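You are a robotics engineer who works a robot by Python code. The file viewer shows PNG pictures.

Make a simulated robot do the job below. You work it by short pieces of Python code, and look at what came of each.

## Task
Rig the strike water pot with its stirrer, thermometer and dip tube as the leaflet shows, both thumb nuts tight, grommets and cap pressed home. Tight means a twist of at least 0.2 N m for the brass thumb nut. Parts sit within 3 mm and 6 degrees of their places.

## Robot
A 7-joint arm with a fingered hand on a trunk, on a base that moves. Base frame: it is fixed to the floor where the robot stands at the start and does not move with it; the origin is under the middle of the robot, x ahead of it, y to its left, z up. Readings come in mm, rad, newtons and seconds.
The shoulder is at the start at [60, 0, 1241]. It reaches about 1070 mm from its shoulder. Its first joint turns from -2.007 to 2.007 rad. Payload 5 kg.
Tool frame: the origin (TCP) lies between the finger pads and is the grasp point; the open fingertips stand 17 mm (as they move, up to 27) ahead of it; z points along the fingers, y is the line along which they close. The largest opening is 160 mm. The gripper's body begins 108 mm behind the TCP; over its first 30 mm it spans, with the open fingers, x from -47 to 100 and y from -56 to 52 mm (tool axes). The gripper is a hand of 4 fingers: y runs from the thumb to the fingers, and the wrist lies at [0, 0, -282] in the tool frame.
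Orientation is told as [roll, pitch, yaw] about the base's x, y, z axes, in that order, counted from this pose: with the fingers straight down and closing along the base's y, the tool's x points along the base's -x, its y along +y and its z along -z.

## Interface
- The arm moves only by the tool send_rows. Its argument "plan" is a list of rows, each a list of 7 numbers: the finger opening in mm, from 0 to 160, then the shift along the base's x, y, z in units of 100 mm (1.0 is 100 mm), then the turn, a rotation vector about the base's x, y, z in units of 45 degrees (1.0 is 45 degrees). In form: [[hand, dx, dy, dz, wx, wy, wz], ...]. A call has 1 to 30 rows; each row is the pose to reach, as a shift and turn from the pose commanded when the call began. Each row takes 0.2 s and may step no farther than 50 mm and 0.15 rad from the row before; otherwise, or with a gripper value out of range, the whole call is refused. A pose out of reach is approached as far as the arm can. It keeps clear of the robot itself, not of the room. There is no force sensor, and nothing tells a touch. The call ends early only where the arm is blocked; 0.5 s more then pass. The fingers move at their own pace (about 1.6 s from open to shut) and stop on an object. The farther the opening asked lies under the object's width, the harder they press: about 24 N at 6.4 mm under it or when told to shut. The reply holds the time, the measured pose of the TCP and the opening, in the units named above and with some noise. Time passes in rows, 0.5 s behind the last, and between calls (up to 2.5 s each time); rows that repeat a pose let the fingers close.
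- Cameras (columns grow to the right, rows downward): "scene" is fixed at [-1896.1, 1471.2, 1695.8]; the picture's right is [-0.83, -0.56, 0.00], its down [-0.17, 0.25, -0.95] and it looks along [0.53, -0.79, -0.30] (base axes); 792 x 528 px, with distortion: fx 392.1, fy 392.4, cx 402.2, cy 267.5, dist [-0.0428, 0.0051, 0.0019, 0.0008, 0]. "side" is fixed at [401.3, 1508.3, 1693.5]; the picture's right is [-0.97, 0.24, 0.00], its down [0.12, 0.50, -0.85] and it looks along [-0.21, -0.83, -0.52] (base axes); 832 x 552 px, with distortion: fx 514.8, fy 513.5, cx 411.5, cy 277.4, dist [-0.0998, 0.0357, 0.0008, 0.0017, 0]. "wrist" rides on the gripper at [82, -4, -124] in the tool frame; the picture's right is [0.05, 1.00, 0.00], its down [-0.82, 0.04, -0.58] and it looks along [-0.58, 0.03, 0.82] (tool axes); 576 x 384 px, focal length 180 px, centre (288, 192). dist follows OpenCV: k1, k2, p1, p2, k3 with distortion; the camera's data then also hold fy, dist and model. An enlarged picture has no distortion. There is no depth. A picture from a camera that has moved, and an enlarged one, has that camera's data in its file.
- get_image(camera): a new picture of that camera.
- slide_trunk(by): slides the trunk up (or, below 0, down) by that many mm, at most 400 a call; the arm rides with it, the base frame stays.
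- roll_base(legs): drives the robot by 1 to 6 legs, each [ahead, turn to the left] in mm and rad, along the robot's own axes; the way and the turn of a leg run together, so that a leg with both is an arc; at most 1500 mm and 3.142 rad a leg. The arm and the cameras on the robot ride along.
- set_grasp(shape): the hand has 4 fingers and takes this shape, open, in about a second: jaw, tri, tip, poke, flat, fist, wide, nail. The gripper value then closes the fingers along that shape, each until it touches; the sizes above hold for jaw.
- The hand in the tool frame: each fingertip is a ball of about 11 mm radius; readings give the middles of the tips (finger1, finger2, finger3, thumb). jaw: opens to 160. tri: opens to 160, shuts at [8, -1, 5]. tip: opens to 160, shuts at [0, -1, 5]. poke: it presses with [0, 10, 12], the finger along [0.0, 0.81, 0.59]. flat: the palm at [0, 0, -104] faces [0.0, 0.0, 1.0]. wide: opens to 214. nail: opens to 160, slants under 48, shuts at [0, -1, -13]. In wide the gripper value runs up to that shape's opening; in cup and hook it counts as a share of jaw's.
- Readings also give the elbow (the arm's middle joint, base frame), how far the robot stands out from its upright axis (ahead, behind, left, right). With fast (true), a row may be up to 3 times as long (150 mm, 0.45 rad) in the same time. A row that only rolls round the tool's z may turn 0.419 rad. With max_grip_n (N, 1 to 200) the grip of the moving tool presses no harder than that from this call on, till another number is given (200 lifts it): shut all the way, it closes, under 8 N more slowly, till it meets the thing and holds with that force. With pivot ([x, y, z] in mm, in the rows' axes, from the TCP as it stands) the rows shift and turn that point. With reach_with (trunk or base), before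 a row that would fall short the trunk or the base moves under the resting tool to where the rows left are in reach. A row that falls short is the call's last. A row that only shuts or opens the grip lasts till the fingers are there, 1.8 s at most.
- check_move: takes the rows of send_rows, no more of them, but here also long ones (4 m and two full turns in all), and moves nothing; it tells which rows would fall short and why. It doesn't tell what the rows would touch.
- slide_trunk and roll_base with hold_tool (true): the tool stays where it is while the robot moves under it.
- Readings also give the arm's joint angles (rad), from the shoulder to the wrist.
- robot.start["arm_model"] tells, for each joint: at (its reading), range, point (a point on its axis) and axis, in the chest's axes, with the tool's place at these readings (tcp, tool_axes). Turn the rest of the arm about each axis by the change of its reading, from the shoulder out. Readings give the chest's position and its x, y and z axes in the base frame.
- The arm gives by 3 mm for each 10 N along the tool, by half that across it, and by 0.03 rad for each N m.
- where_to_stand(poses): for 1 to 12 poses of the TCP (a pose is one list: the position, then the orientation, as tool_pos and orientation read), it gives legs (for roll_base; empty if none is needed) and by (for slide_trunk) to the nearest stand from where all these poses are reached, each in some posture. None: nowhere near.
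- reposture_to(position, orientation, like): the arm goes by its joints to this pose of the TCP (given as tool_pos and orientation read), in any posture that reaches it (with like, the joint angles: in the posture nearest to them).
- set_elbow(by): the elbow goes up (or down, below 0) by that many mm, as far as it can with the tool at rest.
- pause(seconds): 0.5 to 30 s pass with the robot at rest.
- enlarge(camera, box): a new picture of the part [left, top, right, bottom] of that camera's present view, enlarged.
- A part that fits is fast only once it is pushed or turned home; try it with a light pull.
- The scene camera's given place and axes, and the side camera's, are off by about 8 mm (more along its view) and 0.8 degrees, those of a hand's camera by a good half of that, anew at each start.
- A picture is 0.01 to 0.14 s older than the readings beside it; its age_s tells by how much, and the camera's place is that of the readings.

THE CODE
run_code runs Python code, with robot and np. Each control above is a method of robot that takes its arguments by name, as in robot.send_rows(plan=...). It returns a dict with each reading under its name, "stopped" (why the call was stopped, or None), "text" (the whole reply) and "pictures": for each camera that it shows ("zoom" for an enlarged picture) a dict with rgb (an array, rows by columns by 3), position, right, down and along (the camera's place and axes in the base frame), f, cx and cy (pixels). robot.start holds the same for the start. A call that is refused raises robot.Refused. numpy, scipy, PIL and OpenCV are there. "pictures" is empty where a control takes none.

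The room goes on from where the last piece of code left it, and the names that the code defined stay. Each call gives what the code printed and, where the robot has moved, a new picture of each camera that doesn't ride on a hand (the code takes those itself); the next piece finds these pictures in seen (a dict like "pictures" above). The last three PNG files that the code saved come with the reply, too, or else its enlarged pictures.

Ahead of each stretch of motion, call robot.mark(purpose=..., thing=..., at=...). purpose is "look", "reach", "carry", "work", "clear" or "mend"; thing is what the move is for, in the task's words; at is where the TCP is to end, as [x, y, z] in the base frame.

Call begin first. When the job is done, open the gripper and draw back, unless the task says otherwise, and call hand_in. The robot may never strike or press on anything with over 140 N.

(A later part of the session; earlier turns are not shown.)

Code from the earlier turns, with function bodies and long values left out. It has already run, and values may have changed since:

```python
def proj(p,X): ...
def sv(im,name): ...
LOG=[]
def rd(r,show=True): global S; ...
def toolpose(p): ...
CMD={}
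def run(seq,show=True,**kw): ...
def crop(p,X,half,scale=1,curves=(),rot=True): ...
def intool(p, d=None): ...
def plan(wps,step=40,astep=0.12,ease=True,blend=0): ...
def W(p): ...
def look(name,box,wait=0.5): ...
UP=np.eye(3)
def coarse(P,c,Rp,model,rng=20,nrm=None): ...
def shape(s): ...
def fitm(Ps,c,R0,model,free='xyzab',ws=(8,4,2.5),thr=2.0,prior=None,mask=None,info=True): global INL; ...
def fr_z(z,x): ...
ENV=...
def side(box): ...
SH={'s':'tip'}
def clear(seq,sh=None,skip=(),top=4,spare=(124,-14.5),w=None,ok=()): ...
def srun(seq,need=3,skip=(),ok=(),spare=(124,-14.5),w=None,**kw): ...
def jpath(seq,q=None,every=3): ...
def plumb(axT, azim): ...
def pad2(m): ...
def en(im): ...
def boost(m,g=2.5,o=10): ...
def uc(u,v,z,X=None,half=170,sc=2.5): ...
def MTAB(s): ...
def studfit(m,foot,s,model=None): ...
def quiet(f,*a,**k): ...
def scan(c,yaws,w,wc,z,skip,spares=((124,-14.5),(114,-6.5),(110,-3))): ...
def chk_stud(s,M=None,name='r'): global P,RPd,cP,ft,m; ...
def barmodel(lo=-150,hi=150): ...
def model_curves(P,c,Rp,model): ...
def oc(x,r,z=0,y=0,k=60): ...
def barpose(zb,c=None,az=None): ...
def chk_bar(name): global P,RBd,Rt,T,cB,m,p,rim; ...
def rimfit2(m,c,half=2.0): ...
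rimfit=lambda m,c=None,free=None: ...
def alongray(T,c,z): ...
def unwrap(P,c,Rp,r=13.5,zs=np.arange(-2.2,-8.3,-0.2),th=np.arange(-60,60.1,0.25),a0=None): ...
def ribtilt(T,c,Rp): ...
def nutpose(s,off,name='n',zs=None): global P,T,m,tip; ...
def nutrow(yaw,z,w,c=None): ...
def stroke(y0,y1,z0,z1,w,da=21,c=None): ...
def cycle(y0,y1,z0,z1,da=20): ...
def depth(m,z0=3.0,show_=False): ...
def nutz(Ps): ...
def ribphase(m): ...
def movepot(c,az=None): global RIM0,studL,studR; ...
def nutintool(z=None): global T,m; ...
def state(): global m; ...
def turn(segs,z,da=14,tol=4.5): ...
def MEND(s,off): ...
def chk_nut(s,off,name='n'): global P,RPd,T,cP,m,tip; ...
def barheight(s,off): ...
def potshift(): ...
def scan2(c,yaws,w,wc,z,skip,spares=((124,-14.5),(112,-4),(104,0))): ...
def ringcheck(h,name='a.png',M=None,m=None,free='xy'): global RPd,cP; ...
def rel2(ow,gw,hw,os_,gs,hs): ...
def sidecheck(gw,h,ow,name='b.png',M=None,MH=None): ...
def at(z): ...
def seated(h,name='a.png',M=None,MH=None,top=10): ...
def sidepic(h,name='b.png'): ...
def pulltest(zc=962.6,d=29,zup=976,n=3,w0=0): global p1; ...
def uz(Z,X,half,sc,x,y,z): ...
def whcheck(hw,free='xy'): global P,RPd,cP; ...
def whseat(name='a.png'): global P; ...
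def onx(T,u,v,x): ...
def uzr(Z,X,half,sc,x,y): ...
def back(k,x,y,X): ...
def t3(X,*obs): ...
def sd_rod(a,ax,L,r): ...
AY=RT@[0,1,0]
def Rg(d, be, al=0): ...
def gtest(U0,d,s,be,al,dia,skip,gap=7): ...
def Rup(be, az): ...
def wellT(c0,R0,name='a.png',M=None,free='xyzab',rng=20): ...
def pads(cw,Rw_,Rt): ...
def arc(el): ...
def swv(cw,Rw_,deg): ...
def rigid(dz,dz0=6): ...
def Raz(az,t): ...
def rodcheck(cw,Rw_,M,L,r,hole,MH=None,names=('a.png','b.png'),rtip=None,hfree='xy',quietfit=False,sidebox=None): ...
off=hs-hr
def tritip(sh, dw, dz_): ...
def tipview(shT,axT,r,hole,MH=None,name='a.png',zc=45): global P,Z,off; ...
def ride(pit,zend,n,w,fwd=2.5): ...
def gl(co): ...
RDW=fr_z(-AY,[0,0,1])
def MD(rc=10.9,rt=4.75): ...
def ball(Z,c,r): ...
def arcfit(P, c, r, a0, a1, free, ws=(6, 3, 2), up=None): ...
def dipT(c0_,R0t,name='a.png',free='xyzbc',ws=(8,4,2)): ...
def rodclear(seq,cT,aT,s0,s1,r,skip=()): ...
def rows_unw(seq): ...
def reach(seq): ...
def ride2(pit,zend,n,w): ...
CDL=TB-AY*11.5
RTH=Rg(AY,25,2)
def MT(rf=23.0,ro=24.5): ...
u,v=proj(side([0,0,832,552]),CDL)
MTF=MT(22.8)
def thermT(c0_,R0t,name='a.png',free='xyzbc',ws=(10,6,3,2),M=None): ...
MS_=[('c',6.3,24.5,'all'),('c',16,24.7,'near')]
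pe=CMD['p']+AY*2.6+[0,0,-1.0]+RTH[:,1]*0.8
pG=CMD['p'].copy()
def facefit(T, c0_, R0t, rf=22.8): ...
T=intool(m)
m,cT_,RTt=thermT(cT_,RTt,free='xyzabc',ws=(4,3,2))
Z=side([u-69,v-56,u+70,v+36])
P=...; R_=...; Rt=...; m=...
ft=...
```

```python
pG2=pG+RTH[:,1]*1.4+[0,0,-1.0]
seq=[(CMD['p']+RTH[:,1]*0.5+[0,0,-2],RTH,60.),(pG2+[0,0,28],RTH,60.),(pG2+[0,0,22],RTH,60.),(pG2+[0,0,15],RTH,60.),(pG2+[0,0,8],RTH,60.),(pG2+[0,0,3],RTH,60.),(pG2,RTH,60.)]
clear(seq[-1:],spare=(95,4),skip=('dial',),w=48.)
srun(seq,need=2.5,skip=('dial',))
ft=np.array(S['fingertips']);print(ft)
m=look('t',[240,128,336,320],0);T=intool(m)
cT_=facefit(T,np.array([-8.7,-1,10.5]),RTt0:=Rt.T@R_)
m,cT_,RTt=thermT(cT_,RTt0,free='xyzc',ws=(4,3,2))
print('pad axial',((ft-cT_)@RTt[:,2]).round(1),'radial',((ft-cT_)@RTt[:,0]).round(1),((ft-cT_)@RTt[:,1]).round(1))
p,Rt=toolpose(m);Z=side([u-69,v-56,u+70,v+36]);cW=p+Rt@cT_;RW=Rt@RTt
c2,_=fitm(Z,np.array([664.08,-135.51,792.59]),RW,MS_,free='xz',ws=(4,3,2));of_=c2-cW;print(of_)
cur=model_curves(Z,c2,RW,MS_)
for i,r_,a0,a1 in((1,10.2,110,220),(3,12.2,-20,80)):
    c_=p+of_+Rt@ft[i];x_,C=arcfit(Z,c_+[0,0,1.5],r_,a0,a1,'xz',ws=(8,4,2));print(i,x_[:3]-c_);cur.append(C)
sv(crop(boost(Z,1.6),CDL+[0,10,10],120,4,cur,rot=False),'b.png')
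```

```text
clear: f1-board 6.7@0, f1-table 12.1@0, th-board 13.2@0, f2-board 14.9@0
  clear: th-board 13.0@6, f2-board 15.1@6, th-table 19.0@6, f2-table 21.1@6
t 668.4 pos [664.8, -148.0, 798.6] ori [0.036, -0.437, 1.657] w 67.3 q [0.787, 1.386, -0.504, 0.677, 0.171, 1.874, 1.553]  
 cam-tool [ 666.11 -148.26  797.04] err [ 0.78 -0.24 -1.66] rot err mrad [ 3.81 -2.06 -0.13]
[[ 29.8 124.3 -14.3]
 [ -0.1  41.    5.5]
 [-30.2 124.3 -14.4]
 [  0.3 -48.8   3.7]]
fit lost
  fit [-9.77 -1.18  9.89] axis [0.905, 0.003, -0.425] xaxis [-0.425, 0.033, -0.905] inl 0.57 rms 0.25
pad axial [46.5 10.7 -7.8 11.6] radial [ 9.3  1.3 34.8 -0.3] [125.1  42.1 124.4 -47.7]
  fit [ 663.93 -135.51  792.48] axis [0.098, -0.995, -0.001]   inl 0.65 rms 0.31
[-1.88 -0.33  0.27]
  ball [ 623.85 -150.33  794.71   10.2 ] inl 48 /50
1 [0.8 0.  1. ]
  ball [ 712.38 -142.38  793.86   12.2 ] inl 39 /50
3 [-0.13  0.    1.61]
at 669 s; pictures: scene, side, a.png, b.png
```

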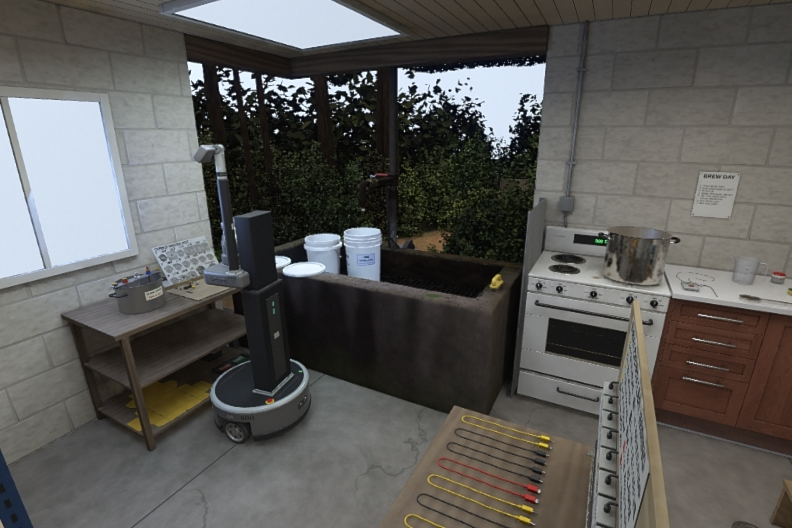

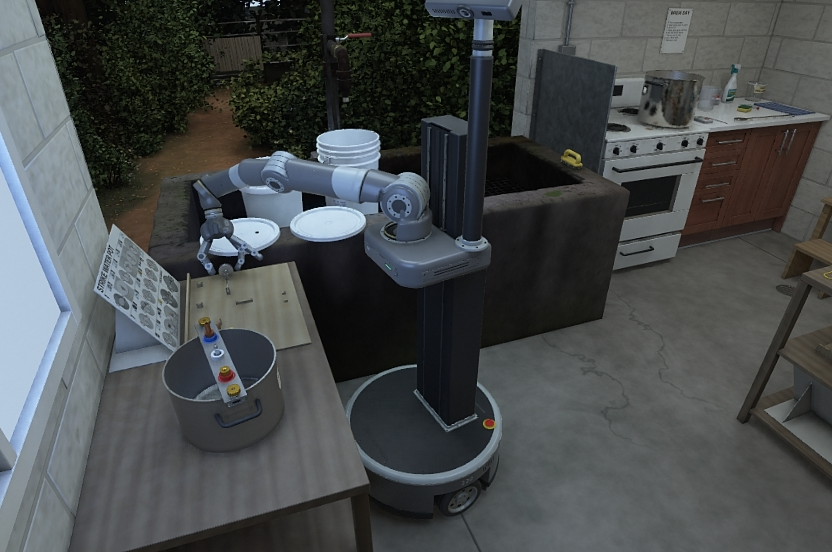

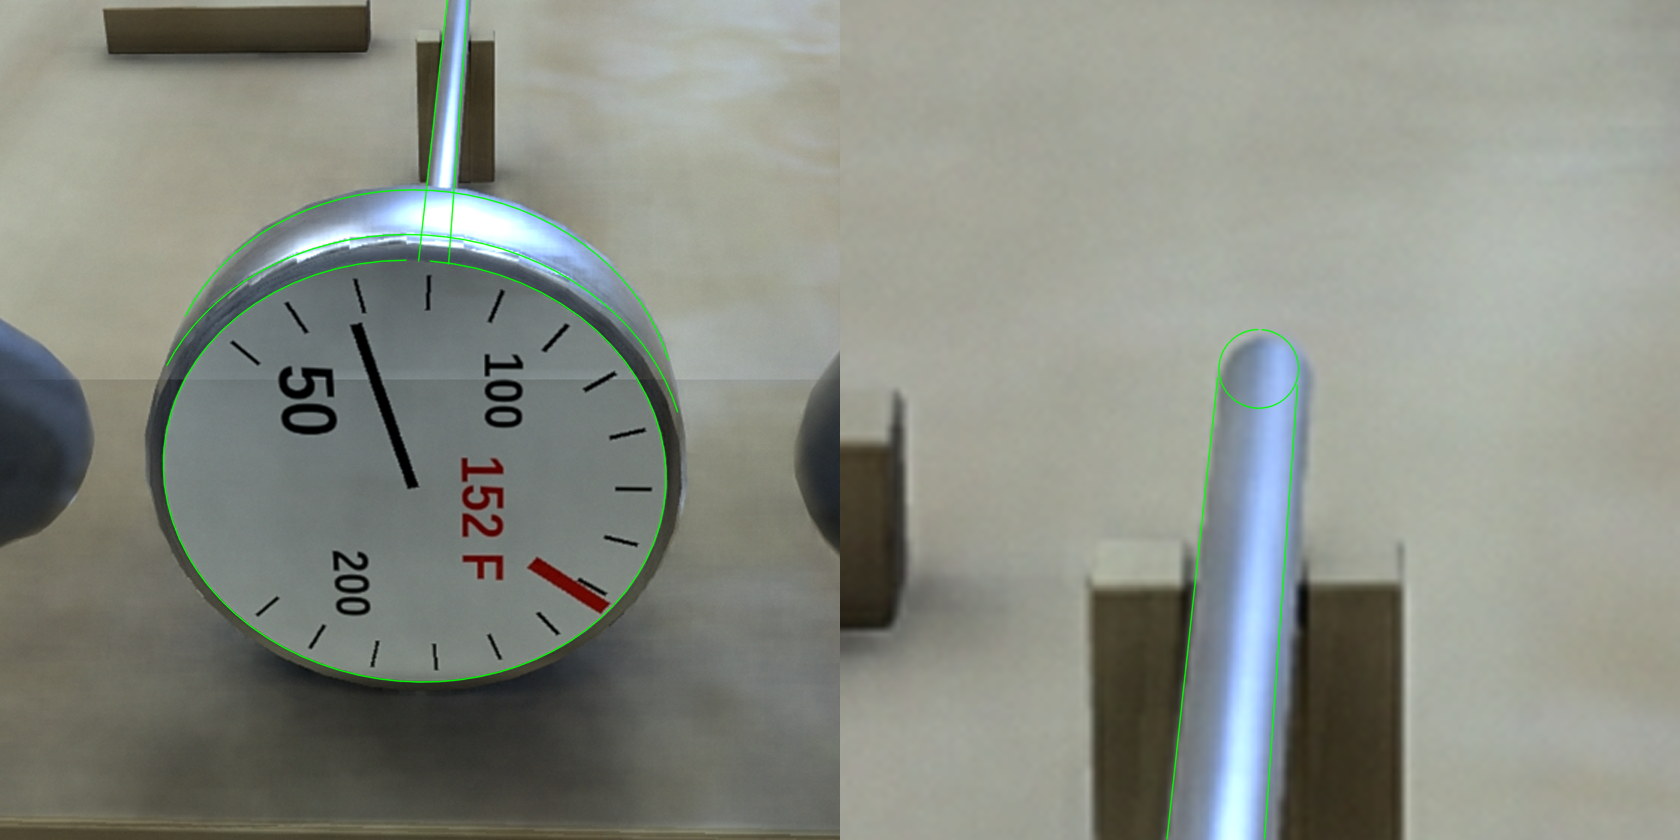

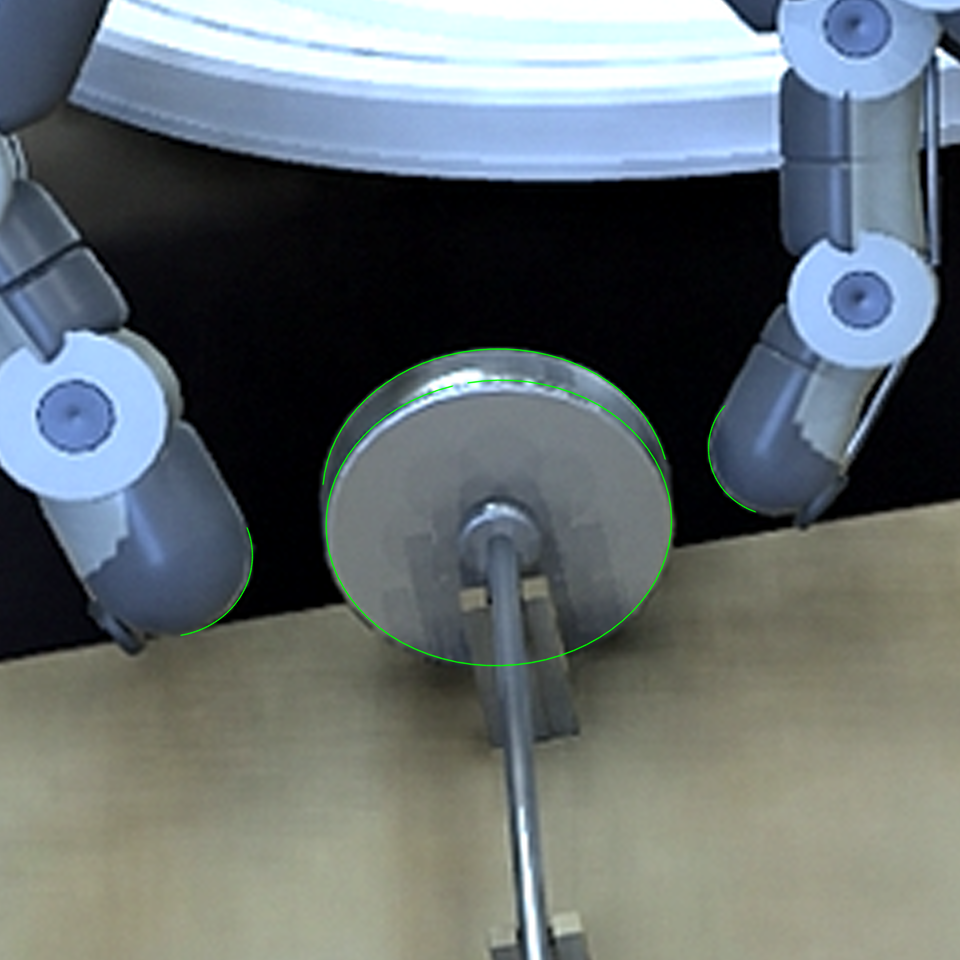

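```python
pG2=CMD['p']+AY*0.6
run([(pG2,RTH,52.),(pG2,RTH,52.),(pG2,RTH,0.)]+[(pG2,RTH,0.)]*4,max_grip_n=20)
ft=np.array(S['fingertips']);print(ft)
m=look('t',[240,128,336,320],0);T=intool(m)
cT_=facefit(T,cT_,RTt)
m,cT_,RTt=thermT(cT_,RTt,free='xyzabc',ws=(4,3,2))
print('pad axial',((ft-cT_)@RTt[:,2]).round(1),'radial',((ft-cT_)@RTt[:,0]).round(1),((ft-cT_)@RTt[:,1]).round(1))
Z=side([u-69,v-56,u+70,v+36]);sv(crop(boost(Z,1.6),CDL+[0,10,10],120,4,[],rot=False),'b.png')
```

```text
t 671.0 pos [664.7, -147.3, 797.8] ori [0.036, -0.437, 1.657] w 44.6 q [0.784, 1.382, -0.504, 0.684, 0.175, 1.869, 1.555]  
 cam-tool [ 665.17 -147.46  798.49] err [-0.09 -0.03 -0.21] rot err mrad [ 2.45 -1.07 -0.44]
[[ 29.9 104.8   0.2]
 [  0.6  31.2   5.8]
 [-30.   98.    2.8]
 [  0.  -35.4   4.1]]
  fit [-9.16 -1.41  8.31] axis [0.904, 0.005, -0.428] xaxis [-0.428, 0.032, -0.903] inl 0.56 rms 0.23
pad axial [ 39.3  10.1 -16.    9.9] radial [-5.9 -0.8 17.1 -1.2] [106.3  32.6  99.  -34. ]
at 671 s; pictures: scene, side, a.png, b.png
```

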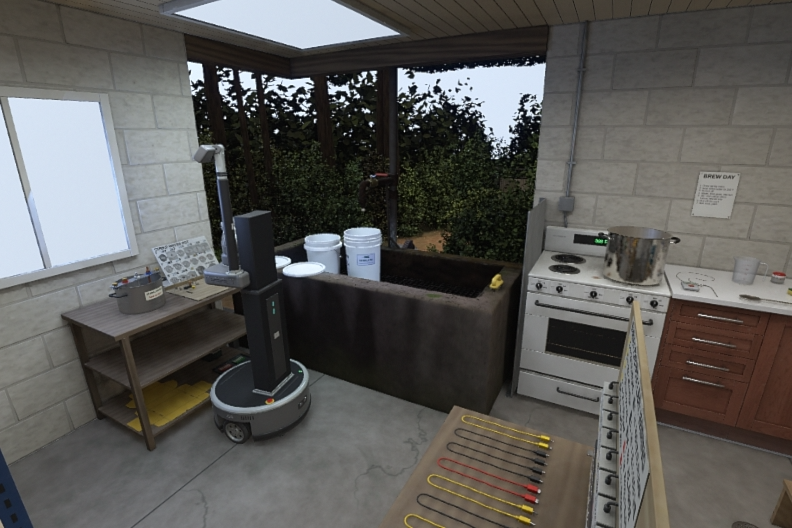

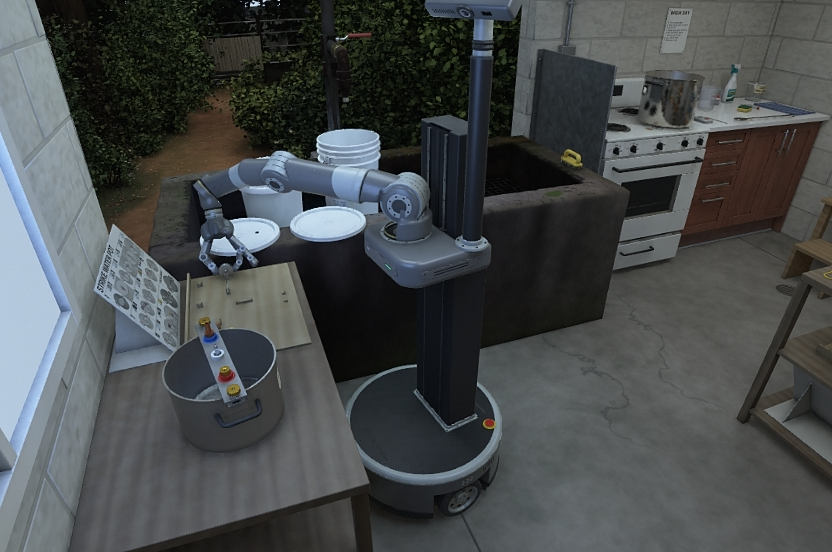

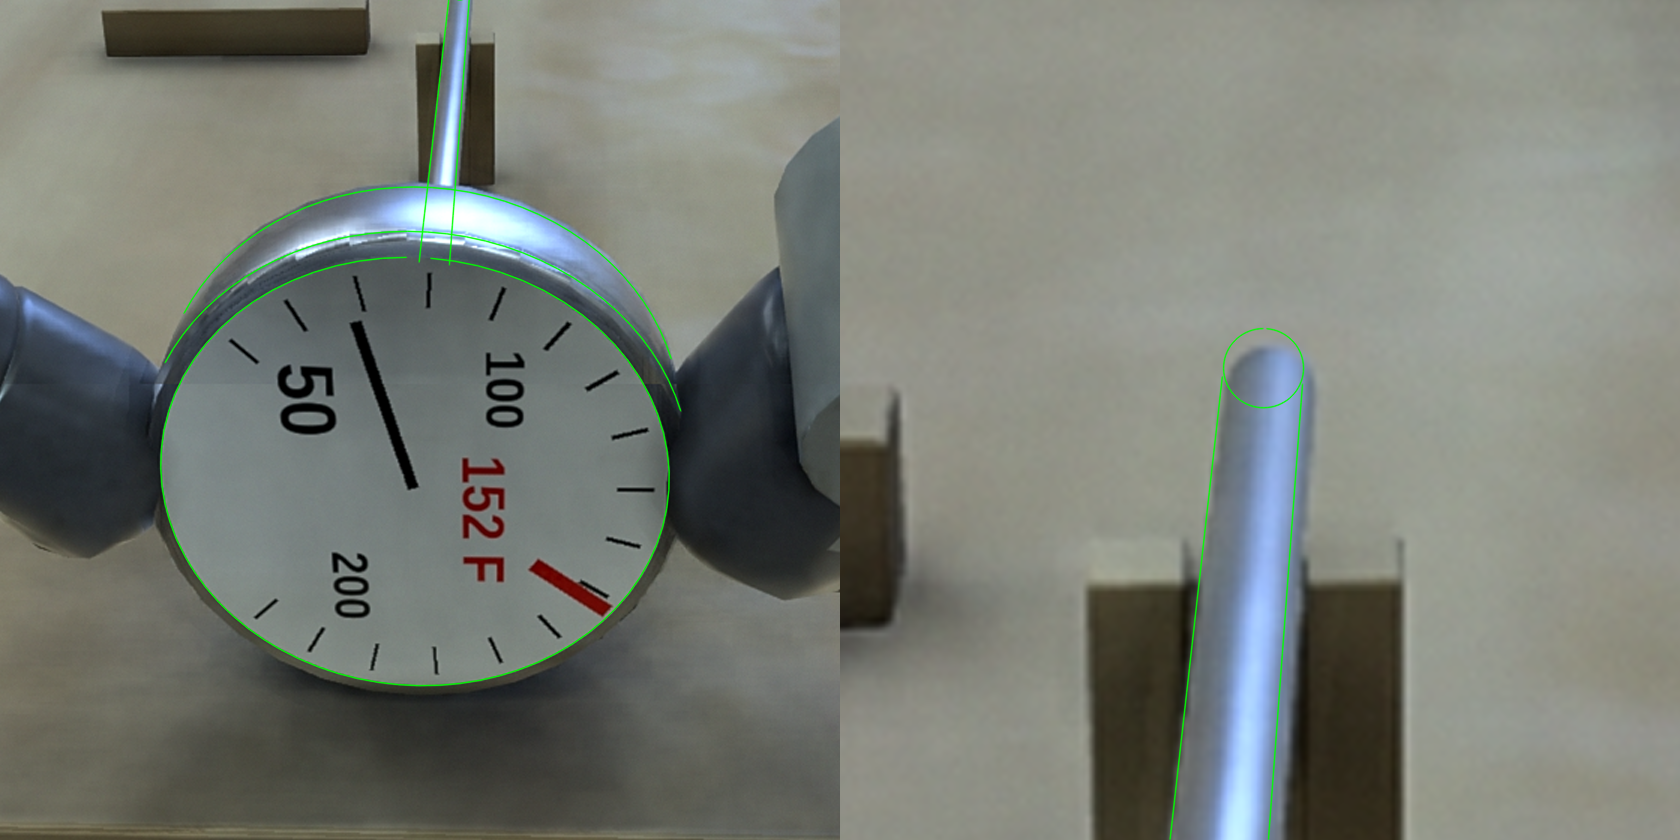

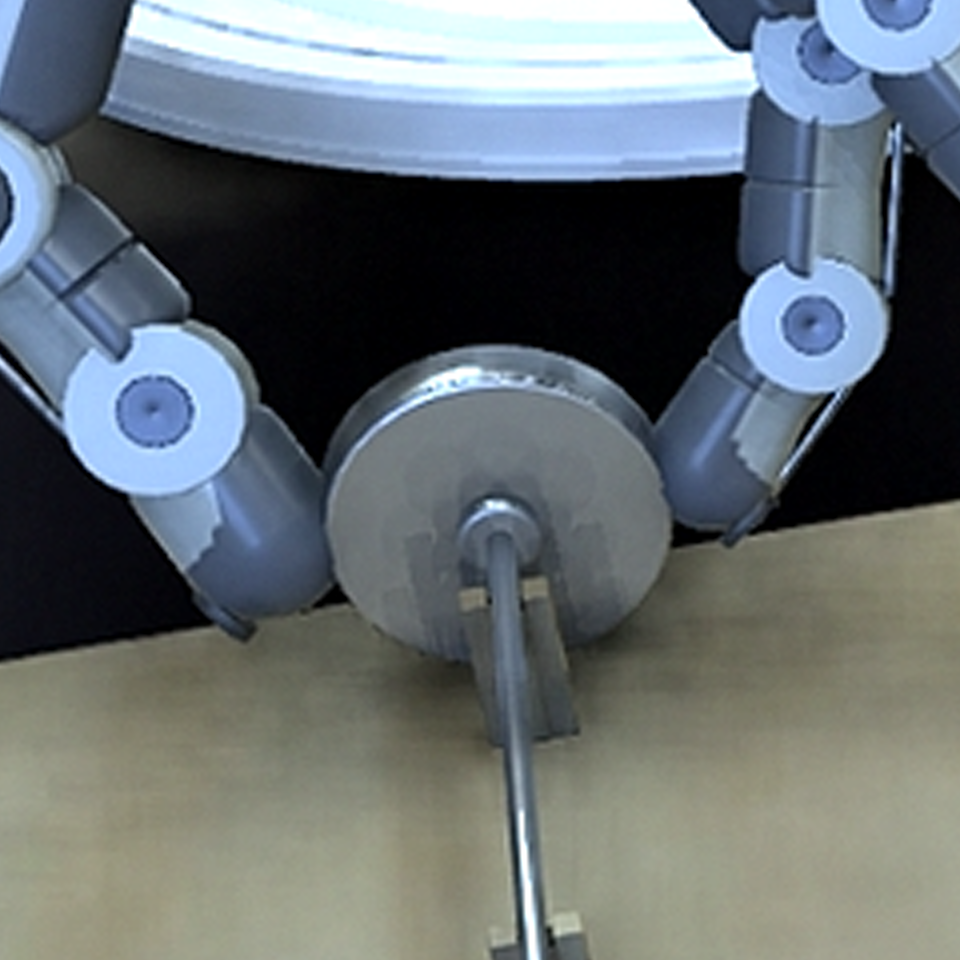

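```python
robot.mark(purpose='carry',thing='thermometer',at=[592,612,985])
pG=CMD['p'].copy()
run([(pG+[0,0,h_],RTH,0.) for h_ in (1.2,2.8,5,8,12,18,25,31,35)])
ft=np.array(S['fingertips']);print(ft)
m=look('t',[240,128,336,320],0);T=intool(m)
cT_=facefit(T,cT_,RTt)
m,cT_,RTt=thermT(cT_,RTt,free='xyzabc',ws=(6,3,2))
print('pad axial',((ft-cT_)@RTt[:,2]).round(1),'radial',((ft-cT_)@RTt[:,0]).round(1),((ft-cT_)@RTt[:,1]).round(1))
Z=side([u-69,v-56,u+70,v+36]);sv(crop(boost(Z,1.6),CDL+[0,50,45],160,3,[],rot=False),'b.png')
```

```text
t 673.2 pos [666.1, -148.6, 833.7] ori [0.034, -0.437, 1.656] w 44.6 q [0.777, 1.325, -0.513, 0.712, 0.141, 1.918, 1.536]  
 cam-tool [ 666.41 -146.9   834.51] err [1.15 0.53 0.81] rot err mrad [ 0.46 -2.66 -1.38]
[[ 29.7 106.   -0.4]
 [  0.6  31.2   5.8]
 [-30.3  94.8   4.7]
 [  0.  -35.4   4.1]]
  fit [-9.15 -1.42  8.34] axis [0.902, 0.005, -0.431] xaxis [-0.431, 0.033, -0.902] inl 0.59 rms 0.22
pad axial [ 39.4  10.1 -17.    9.9] radial [-5.4 -0.9 15.5 -1.2] [107.4  32.6  95.9 -34. ]
at 673 s; pictures: scene, side, a.png, b.png
```

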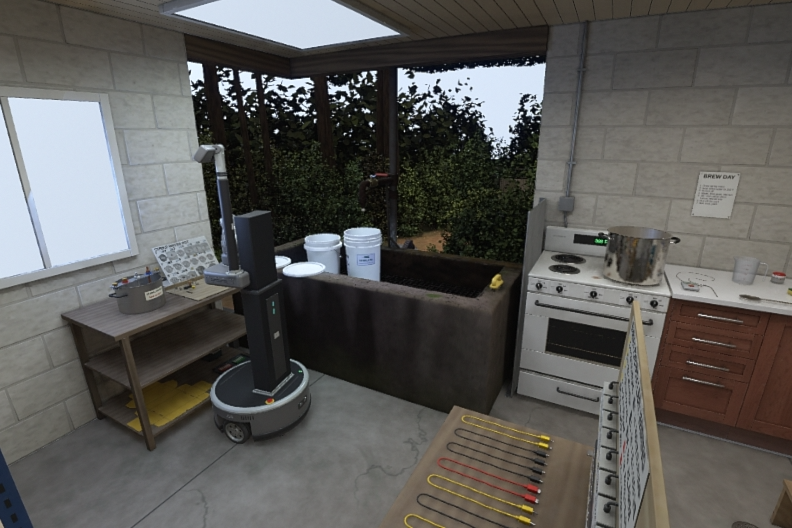

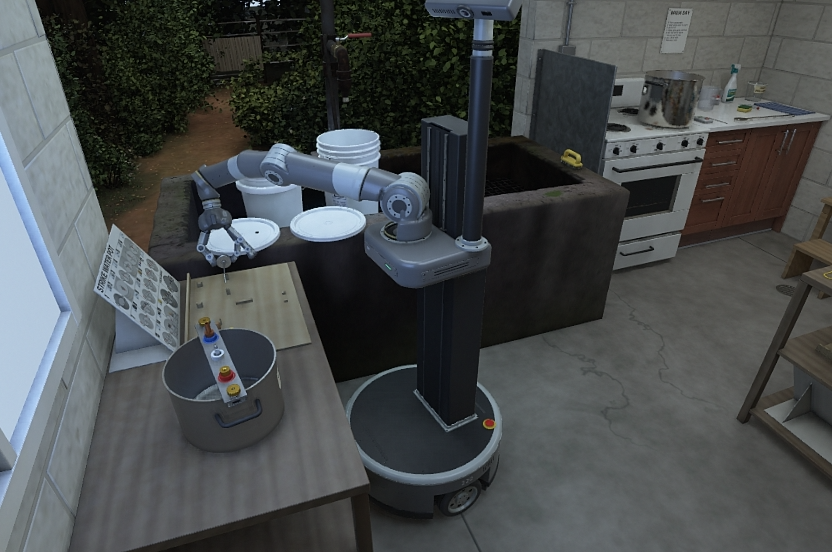

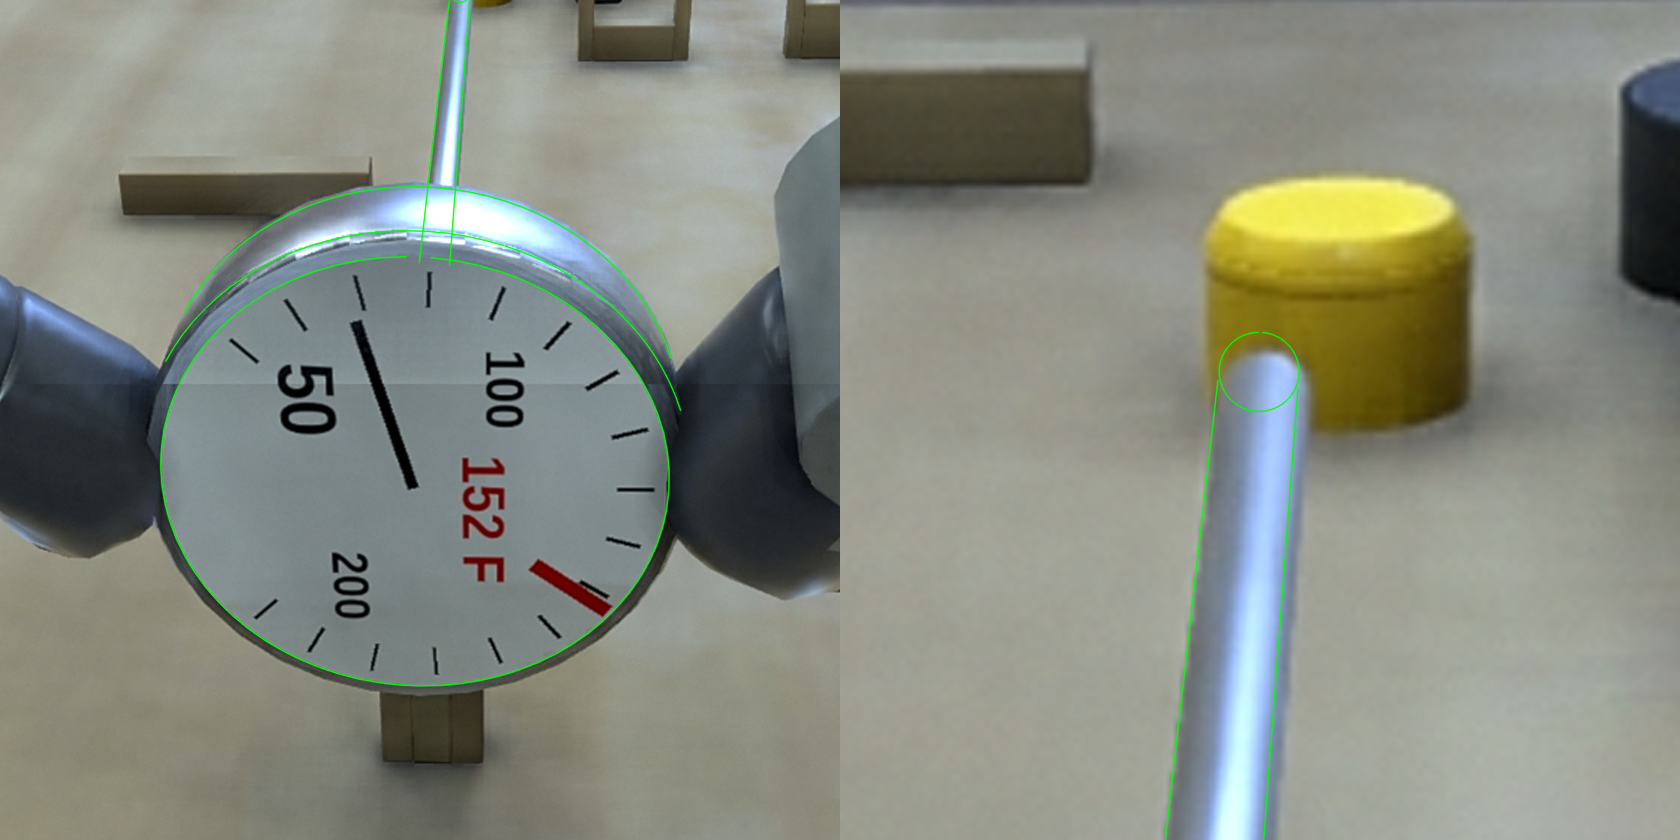

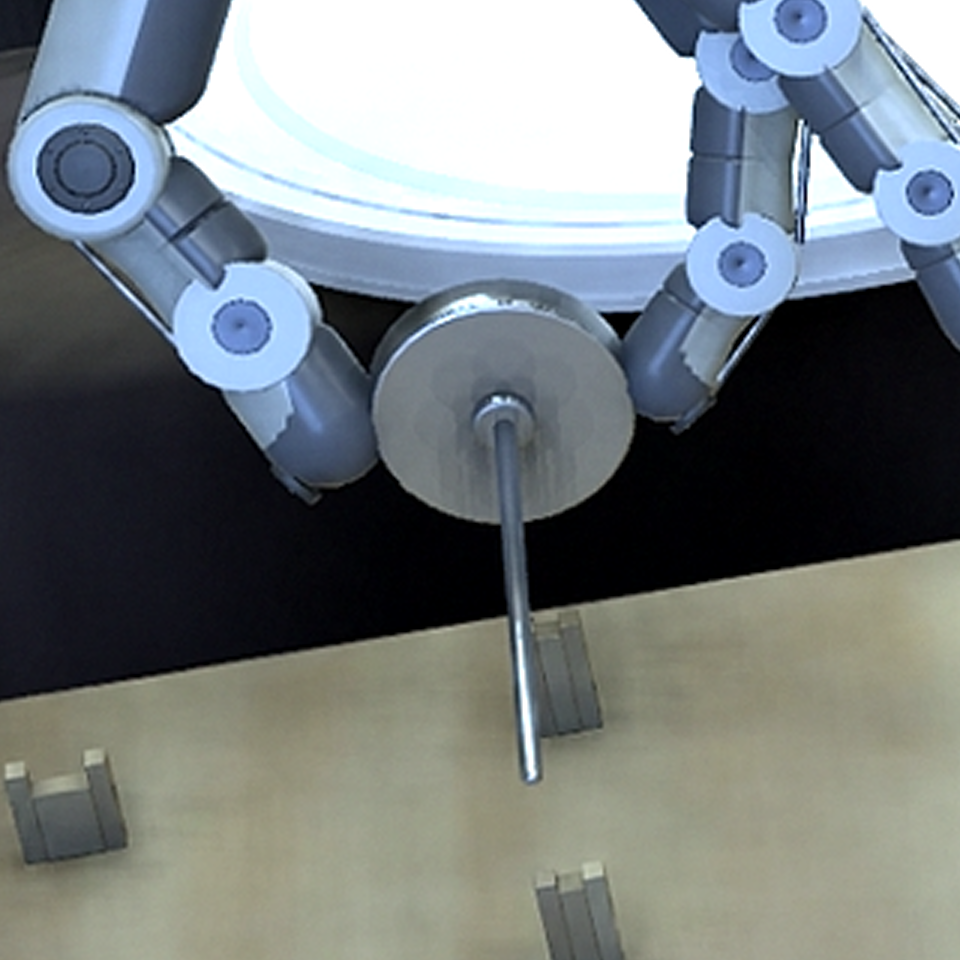

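```python
for k in('therm','dial','boss'): ENV.pop(k,None)
axT=RTt[:,2].copy();shT=cT_-142*axT;hwl=np.array([592.3,612.,967.4])
for az_ in (115,122,128,135):
    R_=plumb(axT,az_);pe=hwl-R_@cT_;print(az_,end='');clear([(pe,R_,45.)],spare=(95,4),top=3);clear([(pe,R_,70.)],top=3)
RB1=plumb(axT,128);pH=hwl+[0,0,16]-RB1@shT;pe=hwl-RB1@cT_
wp=[([660,-95,900],Rg(AY,17,0),0.),([655,20,985],Raz(-30,0),0.),([640,190,1075],Raz(30,6),0.),([615,400,1140],Raz(85,28),0.),([598,570,1152],Raz(120,56),0.),(pH,RB1,0.)]
s2=plan(wp,step=42,astep=0.125,blend=35);print(len(s2));c1=clear(s2,top=4,w=45.,spare=(95,4));c2=rodclear(s2,cT_,axT,-142,0,3);jp=jpath(s2+[(pe,RB1,0.)])
ok_=reach(s2+[(pe,RB1,0.)])
```

```text
115  clear: body-barbS 6.6@0, f3-pot 8.8@0, box-barbS 9.6@0
  clear: body-barbS 6.6@0, box-barbS 9.6@0, box-dipS 17.6@0
122  clear: body-barbS 4.3@0, f3-pot 9.0@0, th-well 12.2@0
  clear: body-barbS 4.3@0, f3-pot 23.4@0, th-well 23.9@0
128  clear: body-barbS 8.3@0, f3-pot 10.6@0, th-well 12.3@0
  clear: body-barbS 8.3@0, th-shaft 24.0@0, th-well 24.1@0
135  clear: th-well 12.5@0, f3-pot 13.7@0, f2-well 14.4@0
  clear: body-barbS 19.4@0, th-shaft 19.6@0, th-bar 24.2@0
36
  clear: 
  part: well 12.9@35, shaft 15.6@32, barbS 20.9@30, gredS 24.9@35
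[[ 0.72  1.24 -0.52  0.85  0.17  1.83  1.55]
 [ 0.49  0.94 -0.57  1.26  0.2   1.55  1.54]
 [ 0.37  0.79 -0.55  1.41  0.11  1.4   1.36]
 [ 0.24  0.65 -0.53  1.55  0.03  1.25  1.22]
 [ 0.18  0.51 -0.46  1.66 -0.05  1.19  1.02]
 [ 0.13  0.4  -0.38  1.71 -0.11  1.18  0.79]
 [ 0.1   0.31 -0.29  1.74 -0.16  1.2   0.55]
 [ 0.13  0.25 -0.17  1.77 -0.03  1.2   0.22]
 [ 0.15  0.23 -0.07  1.76  0.09  1.26 -0.13]
 [ 0.17  0.29  0.03  1.68  0.19  1.38 -0.47]
 [ 0.2   0.46  0.15  1.53  0.26  1.59 -0.77]
 [ 0.19  0.71  0.29  1.27  0.22  1.83 -1.  ]
 [ 0.15  1.05  0.32  1.19  0.23  1.74 -1.17]]
every row is in reach
fingertips at the last pose, as now bent (base frame): [[670.0, 685.0, 1007.0], [616.0, 633.0, 977.0], [675.0, 662.0, 951.0], [565.0, 591.0, 977.0]]
at 673 s; pictures: scene, side
```

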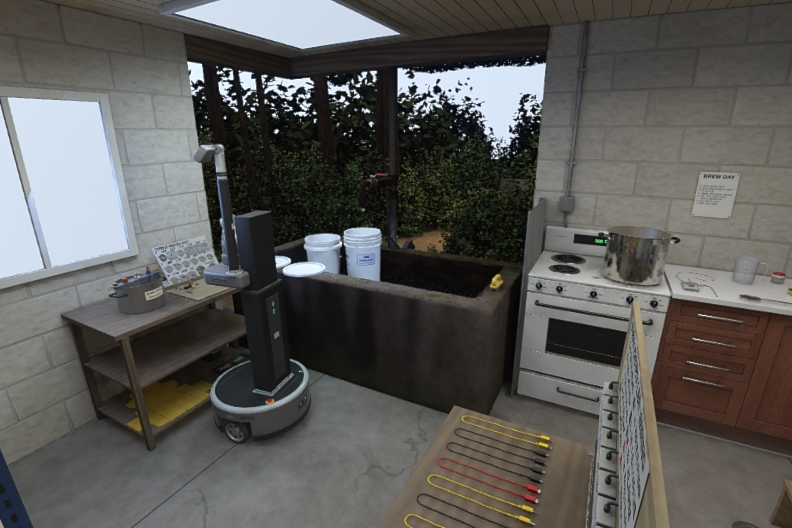

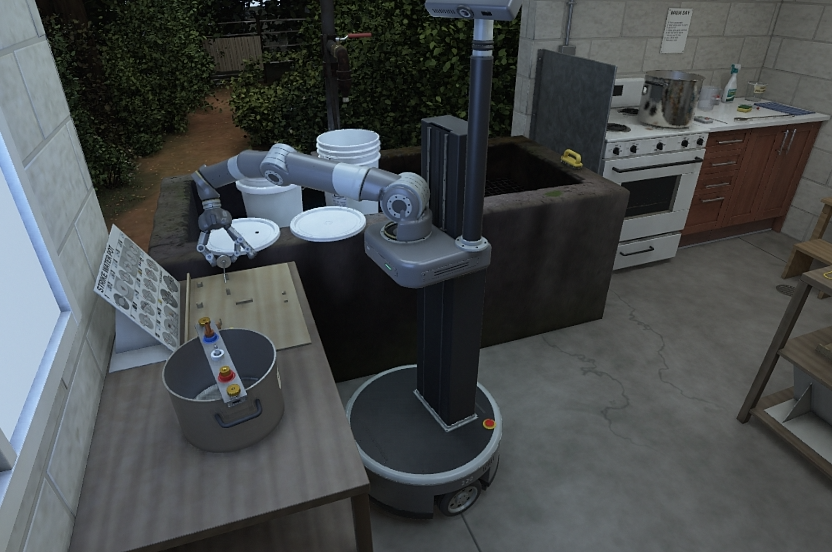

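```python
RB1=plumb(axT,133);pH=hwl+[0,0,16]-RB1@shT;pe=hwl-RB1@cT_
wp=[([660,-95,900],Rg(AY,17,0),0.),([655,20,985],Raz(-30,0),0.),([635,190,1085],Raz(30,6),0.),([605,400,1152],Raz(87,28),0.),([594,570,1162],Raz(124,56),0.),(pH,RB1,0.)]
s2=plan(wp,step=42,astep=0.125,blend=35);c1=clear(s2,top=4,w=45.,spare=(95,4));c2=rodclear(s2,cT_,axT,-142,0,3)
if c1>8 and c2>8 and reach(s2+[(pe,RB1,0.)]):
    run(s2);print(S['fingertips'])
    m=look('t',[240,128,336,320],0);T=intool(m)
    cT_=facefit(T,cT_,RTt)
    m,cT_,RTt=thermT(cT_,RTt,'b.png',free='xyzabc',ws=(6,3,2))
    axT=RTt[:,2].copy();shT=cT_-142*axT
    MWT=[('c',0,10.9,'all'),('c',0,4.8,'all'),('c',-12,10.9,'near')]
    m,h,sh=tipview(shT,axT,1.85,hwl,MH=MWT)
```

```text
clear: 
  part: well 12.9@36, shaft 24.7@33, gredS 24.9@36, barbS 28.7@31
every row is in reach
fingertips at the last pose, as now bent (base frame): [[664.0, 692.0, 1007.0], [614.0, 635.0, 977.0], [670.0, 669.0, 951.0], [567.0, 588.0, 977.0]]
t 681.5 pos [595.4, 610.1, 1138.5] ori [0.006, 1.127, -0.809] w 44.6 q [0.134, 0.916, 0.349, 1.018, 0.054, 2.084, -1.131]  
 cam-tool [ 594.95  609.24 1137.82] err [-0.78 -1.07  0.56] rot err mrad [-1.69  3.04  0.61]
[[29.7, 106.0, -0.4], [0.6, 31.2, 5.8], [-30.3, 94.8, 4.7], [0.0, -35.4, 4.1]]
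  fit [-5.42 -1.76  1.15] axis [0.91, 0.01, -0.413] xaxis [-0.414, 0.032, -0.91] inl 0.56 rms 0.24
  fit [591.4  611.92 967.4 ] axis [0.0, 0.0, 1.0]   inl 0.72 rms 0.32
  shoulder-hole [ 4.16 -7.47 23.06] axis [-0.0071, 0.0186, 0.9998]
  fit [592.57 613.51 967.4 ] axis [0.0, 0.0, 1.0]   inl 0.79 rms 0.22
at 681 s; pictures: scene, side, b.png, a.png
```

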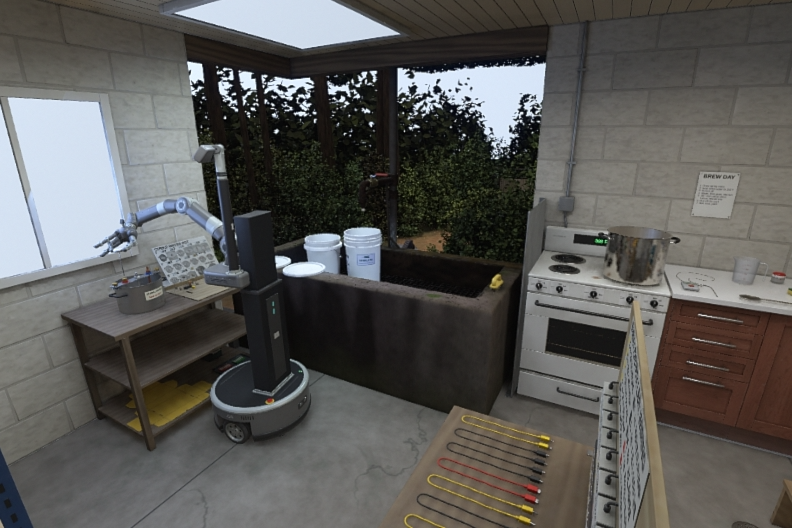

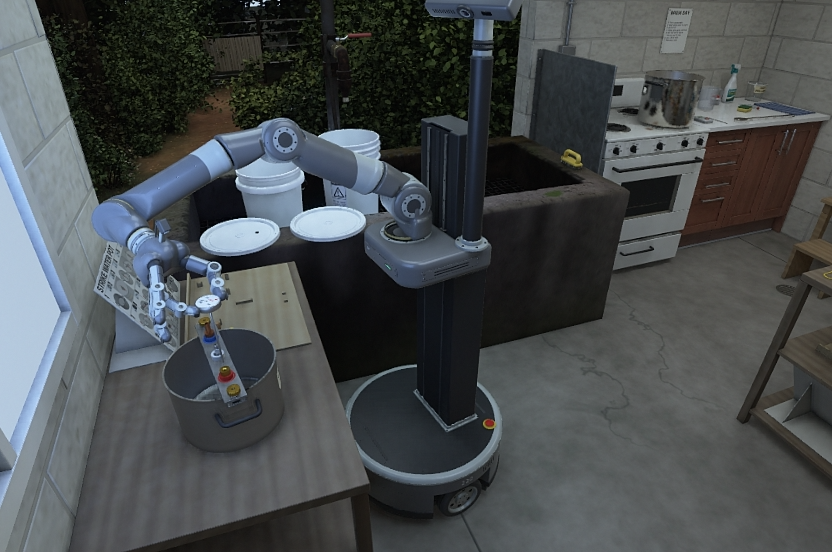

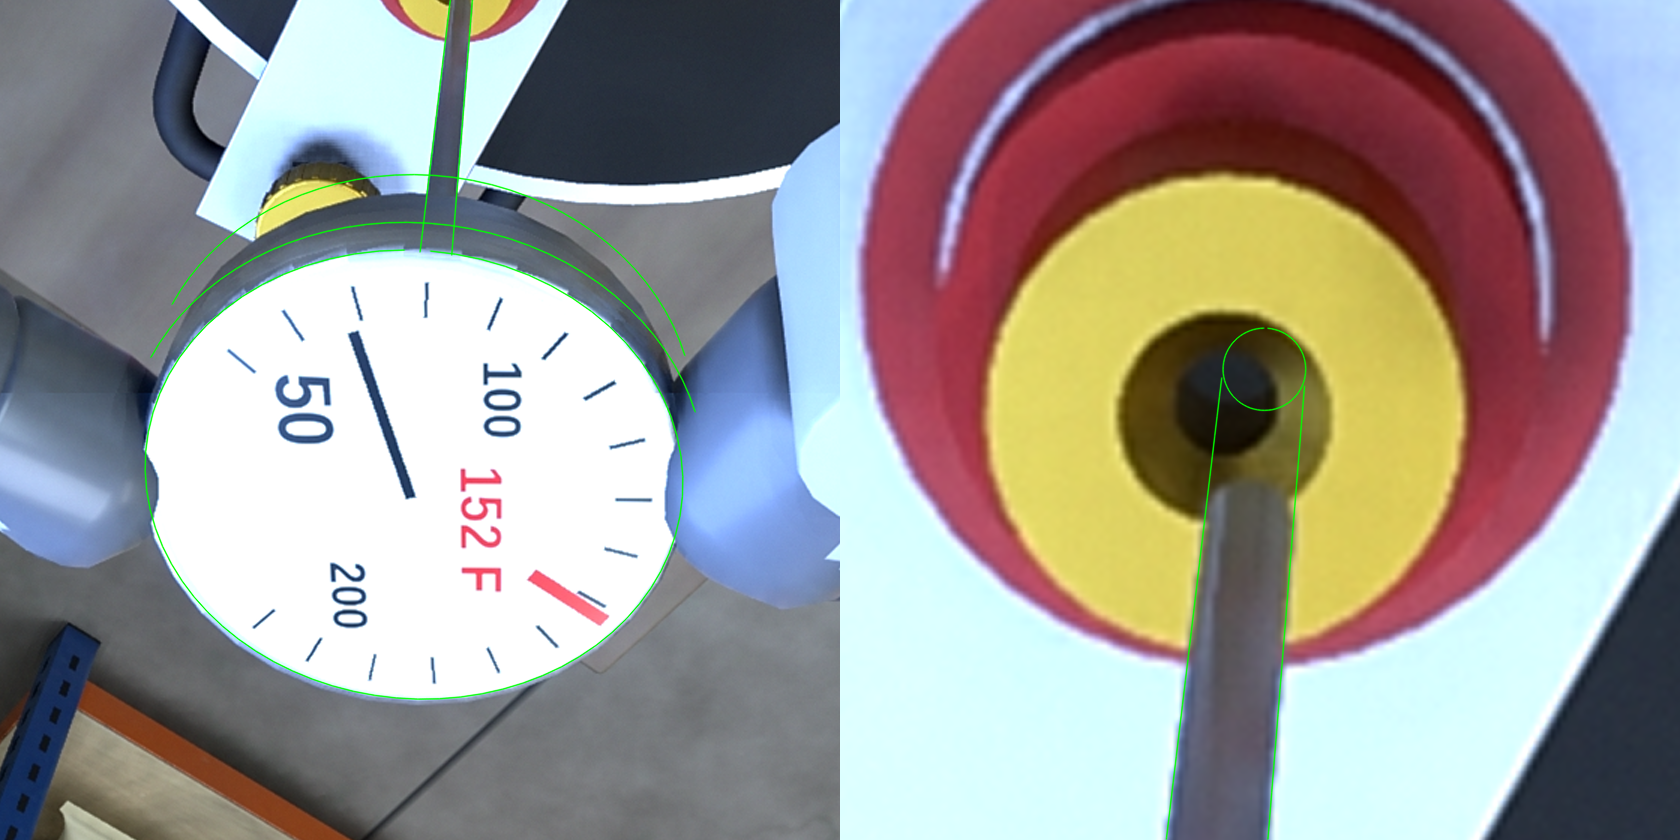

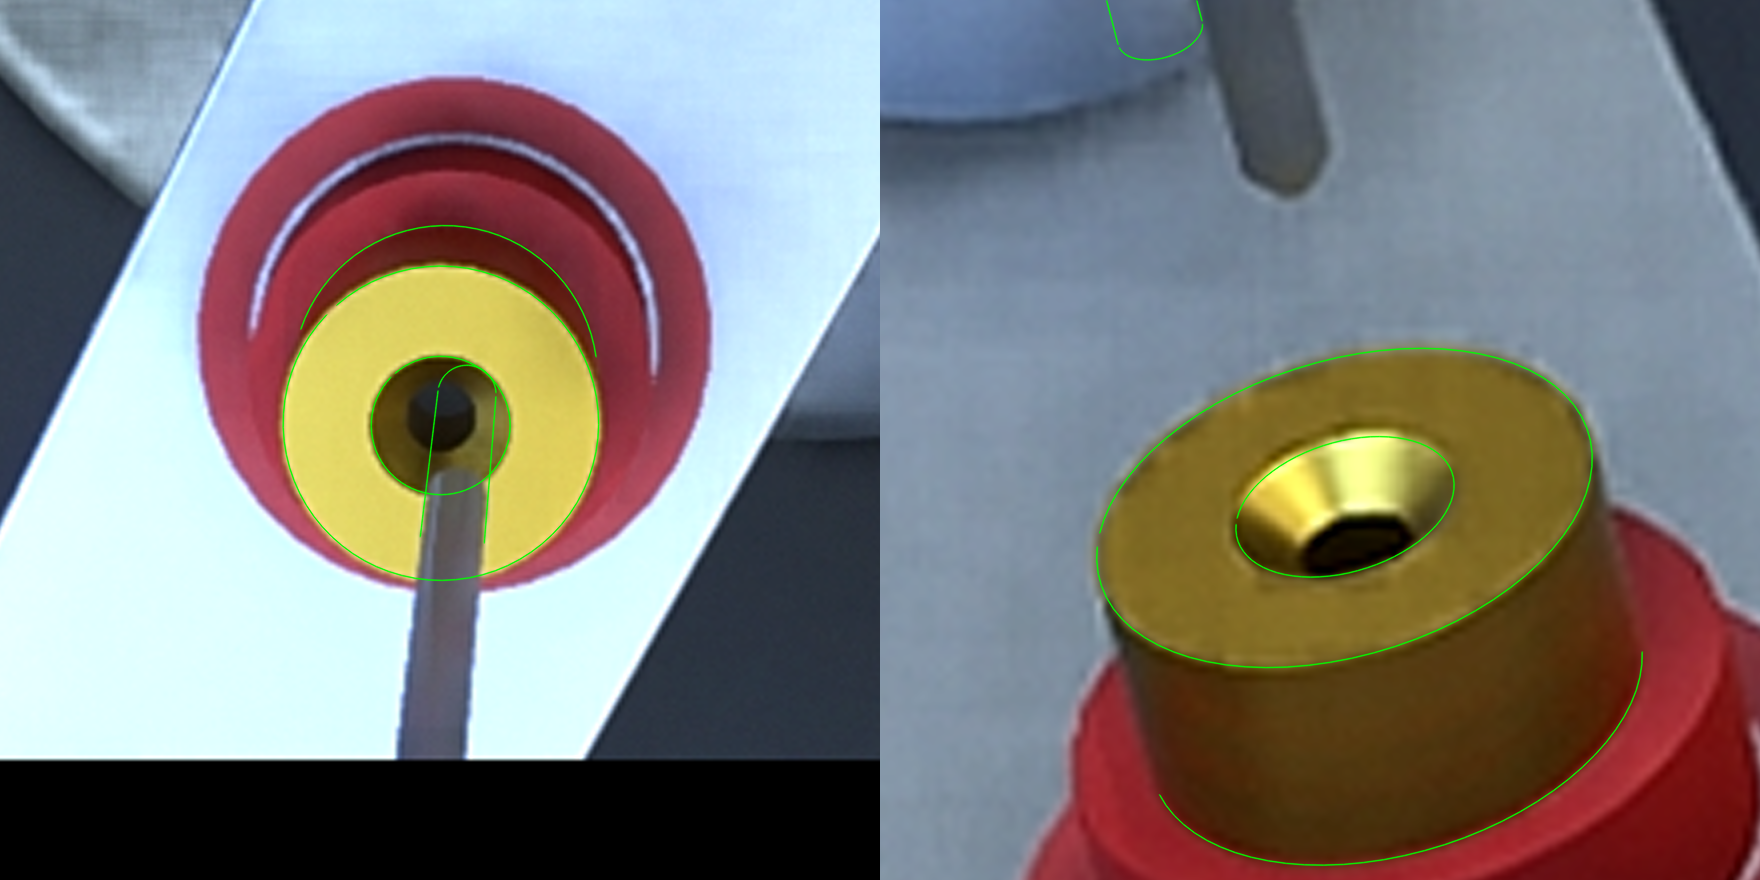

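```python
cT_=np.array([-9.15,-1.42,8.34]);axT=np.array([0.902,0.005,-0.431]);axT/=np.linalg.norm(axT);shT=cT_-141*axT
def stemview(shT,axT,hole,name='a.png'):
    global P,Z,off
    m=look('h',[240,160,336,320],0);P=W(m);p,Rt=toolpose(m);sh=p+Rt@shT;RW=fr_z(Rt@axT,[1,0,0])
    h,_=fitm(P,coarse(P,hole,UP,MWT,14),UP,MWT,free='xy',ws=(3,2));print('  shoulder-hole',(sh-h).round(2),'axis',RW[:,2].round(4).tolist())
    d0=max(0,h[2]-sh[2]);TM=[('s',d0,140,1.85),('c',d0,1.85,'near')]
    a=crop(boost(P,1.2),h+[0,0,8],73.4,6,model_curves(P,sh,RW,TM)+model_curves(P,h,UP,MWT))
    u,v=proj(side([0,0,832,552]),h+[0,0,75]);Z=side([u-69,v-46,u+70,v+46])
    hs,_=fitm(Z,coarse(Z,h,UP,MWT,10),UP,MWT,free='xy',ws=(3,2));off=hs-h
    b=crop(boost(Z,1.4),hs+[0,0,8],55,8,model_curves(Z,sh+off,RW,TM)+model_curves(Z,hs,UP,MWT),rot=False)
    dial=[('c',141+6.3,24.5,'near'),('c',141+16,24.7,'all')]
    c=crop(boost(Z,1.0),sh+off+RW[:,2]*135,110,4,model_curves(Z,sh+off,RW,TM+dial),rot=False)
    n=min(a.shape[0],b.shape[0],c.shape[0]);sv(np.hstack([a[:n],b[:n],c[:n]]),name);return m,h,sh
m,h,sh=stemview(shT,axT,hwl)
```

```text
fit [591.4  611.92 967.4 ] axis [0.0, 0.0, 1.0]   inl 0.72 rms 0.31
  shoulder-hole [-0.34 -1.19 17.57] axis [0.0029, 0.0012, 1.0]
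  fit [592.54 613.45 967.4 ] axis [0.0, 0.0, 1.0]   inl 0.83 rms 0.19
at 681 s; pictures: none, as the robot has not moved
```

```python
import os
print(os.getcwd(),[(f,os.path.getsize(f)) for f in os.listdir('.') if f in('a.png','b.png','c.png')])
from PIL import Image
im=Image.open('a.png');print(im.size);a=np.array(im)
Image.fromarray(a[:,:1760]).save('b.png');Image.fromarray(a[:,1760:]).save('c.png')
```

```text
/workdir/runs/start0 [('a.png', 1566190), ('c.png', 779835), ('b.png', 1120620)]
(2640, 880)
at 681 s; pictures: b.png, c.png
```

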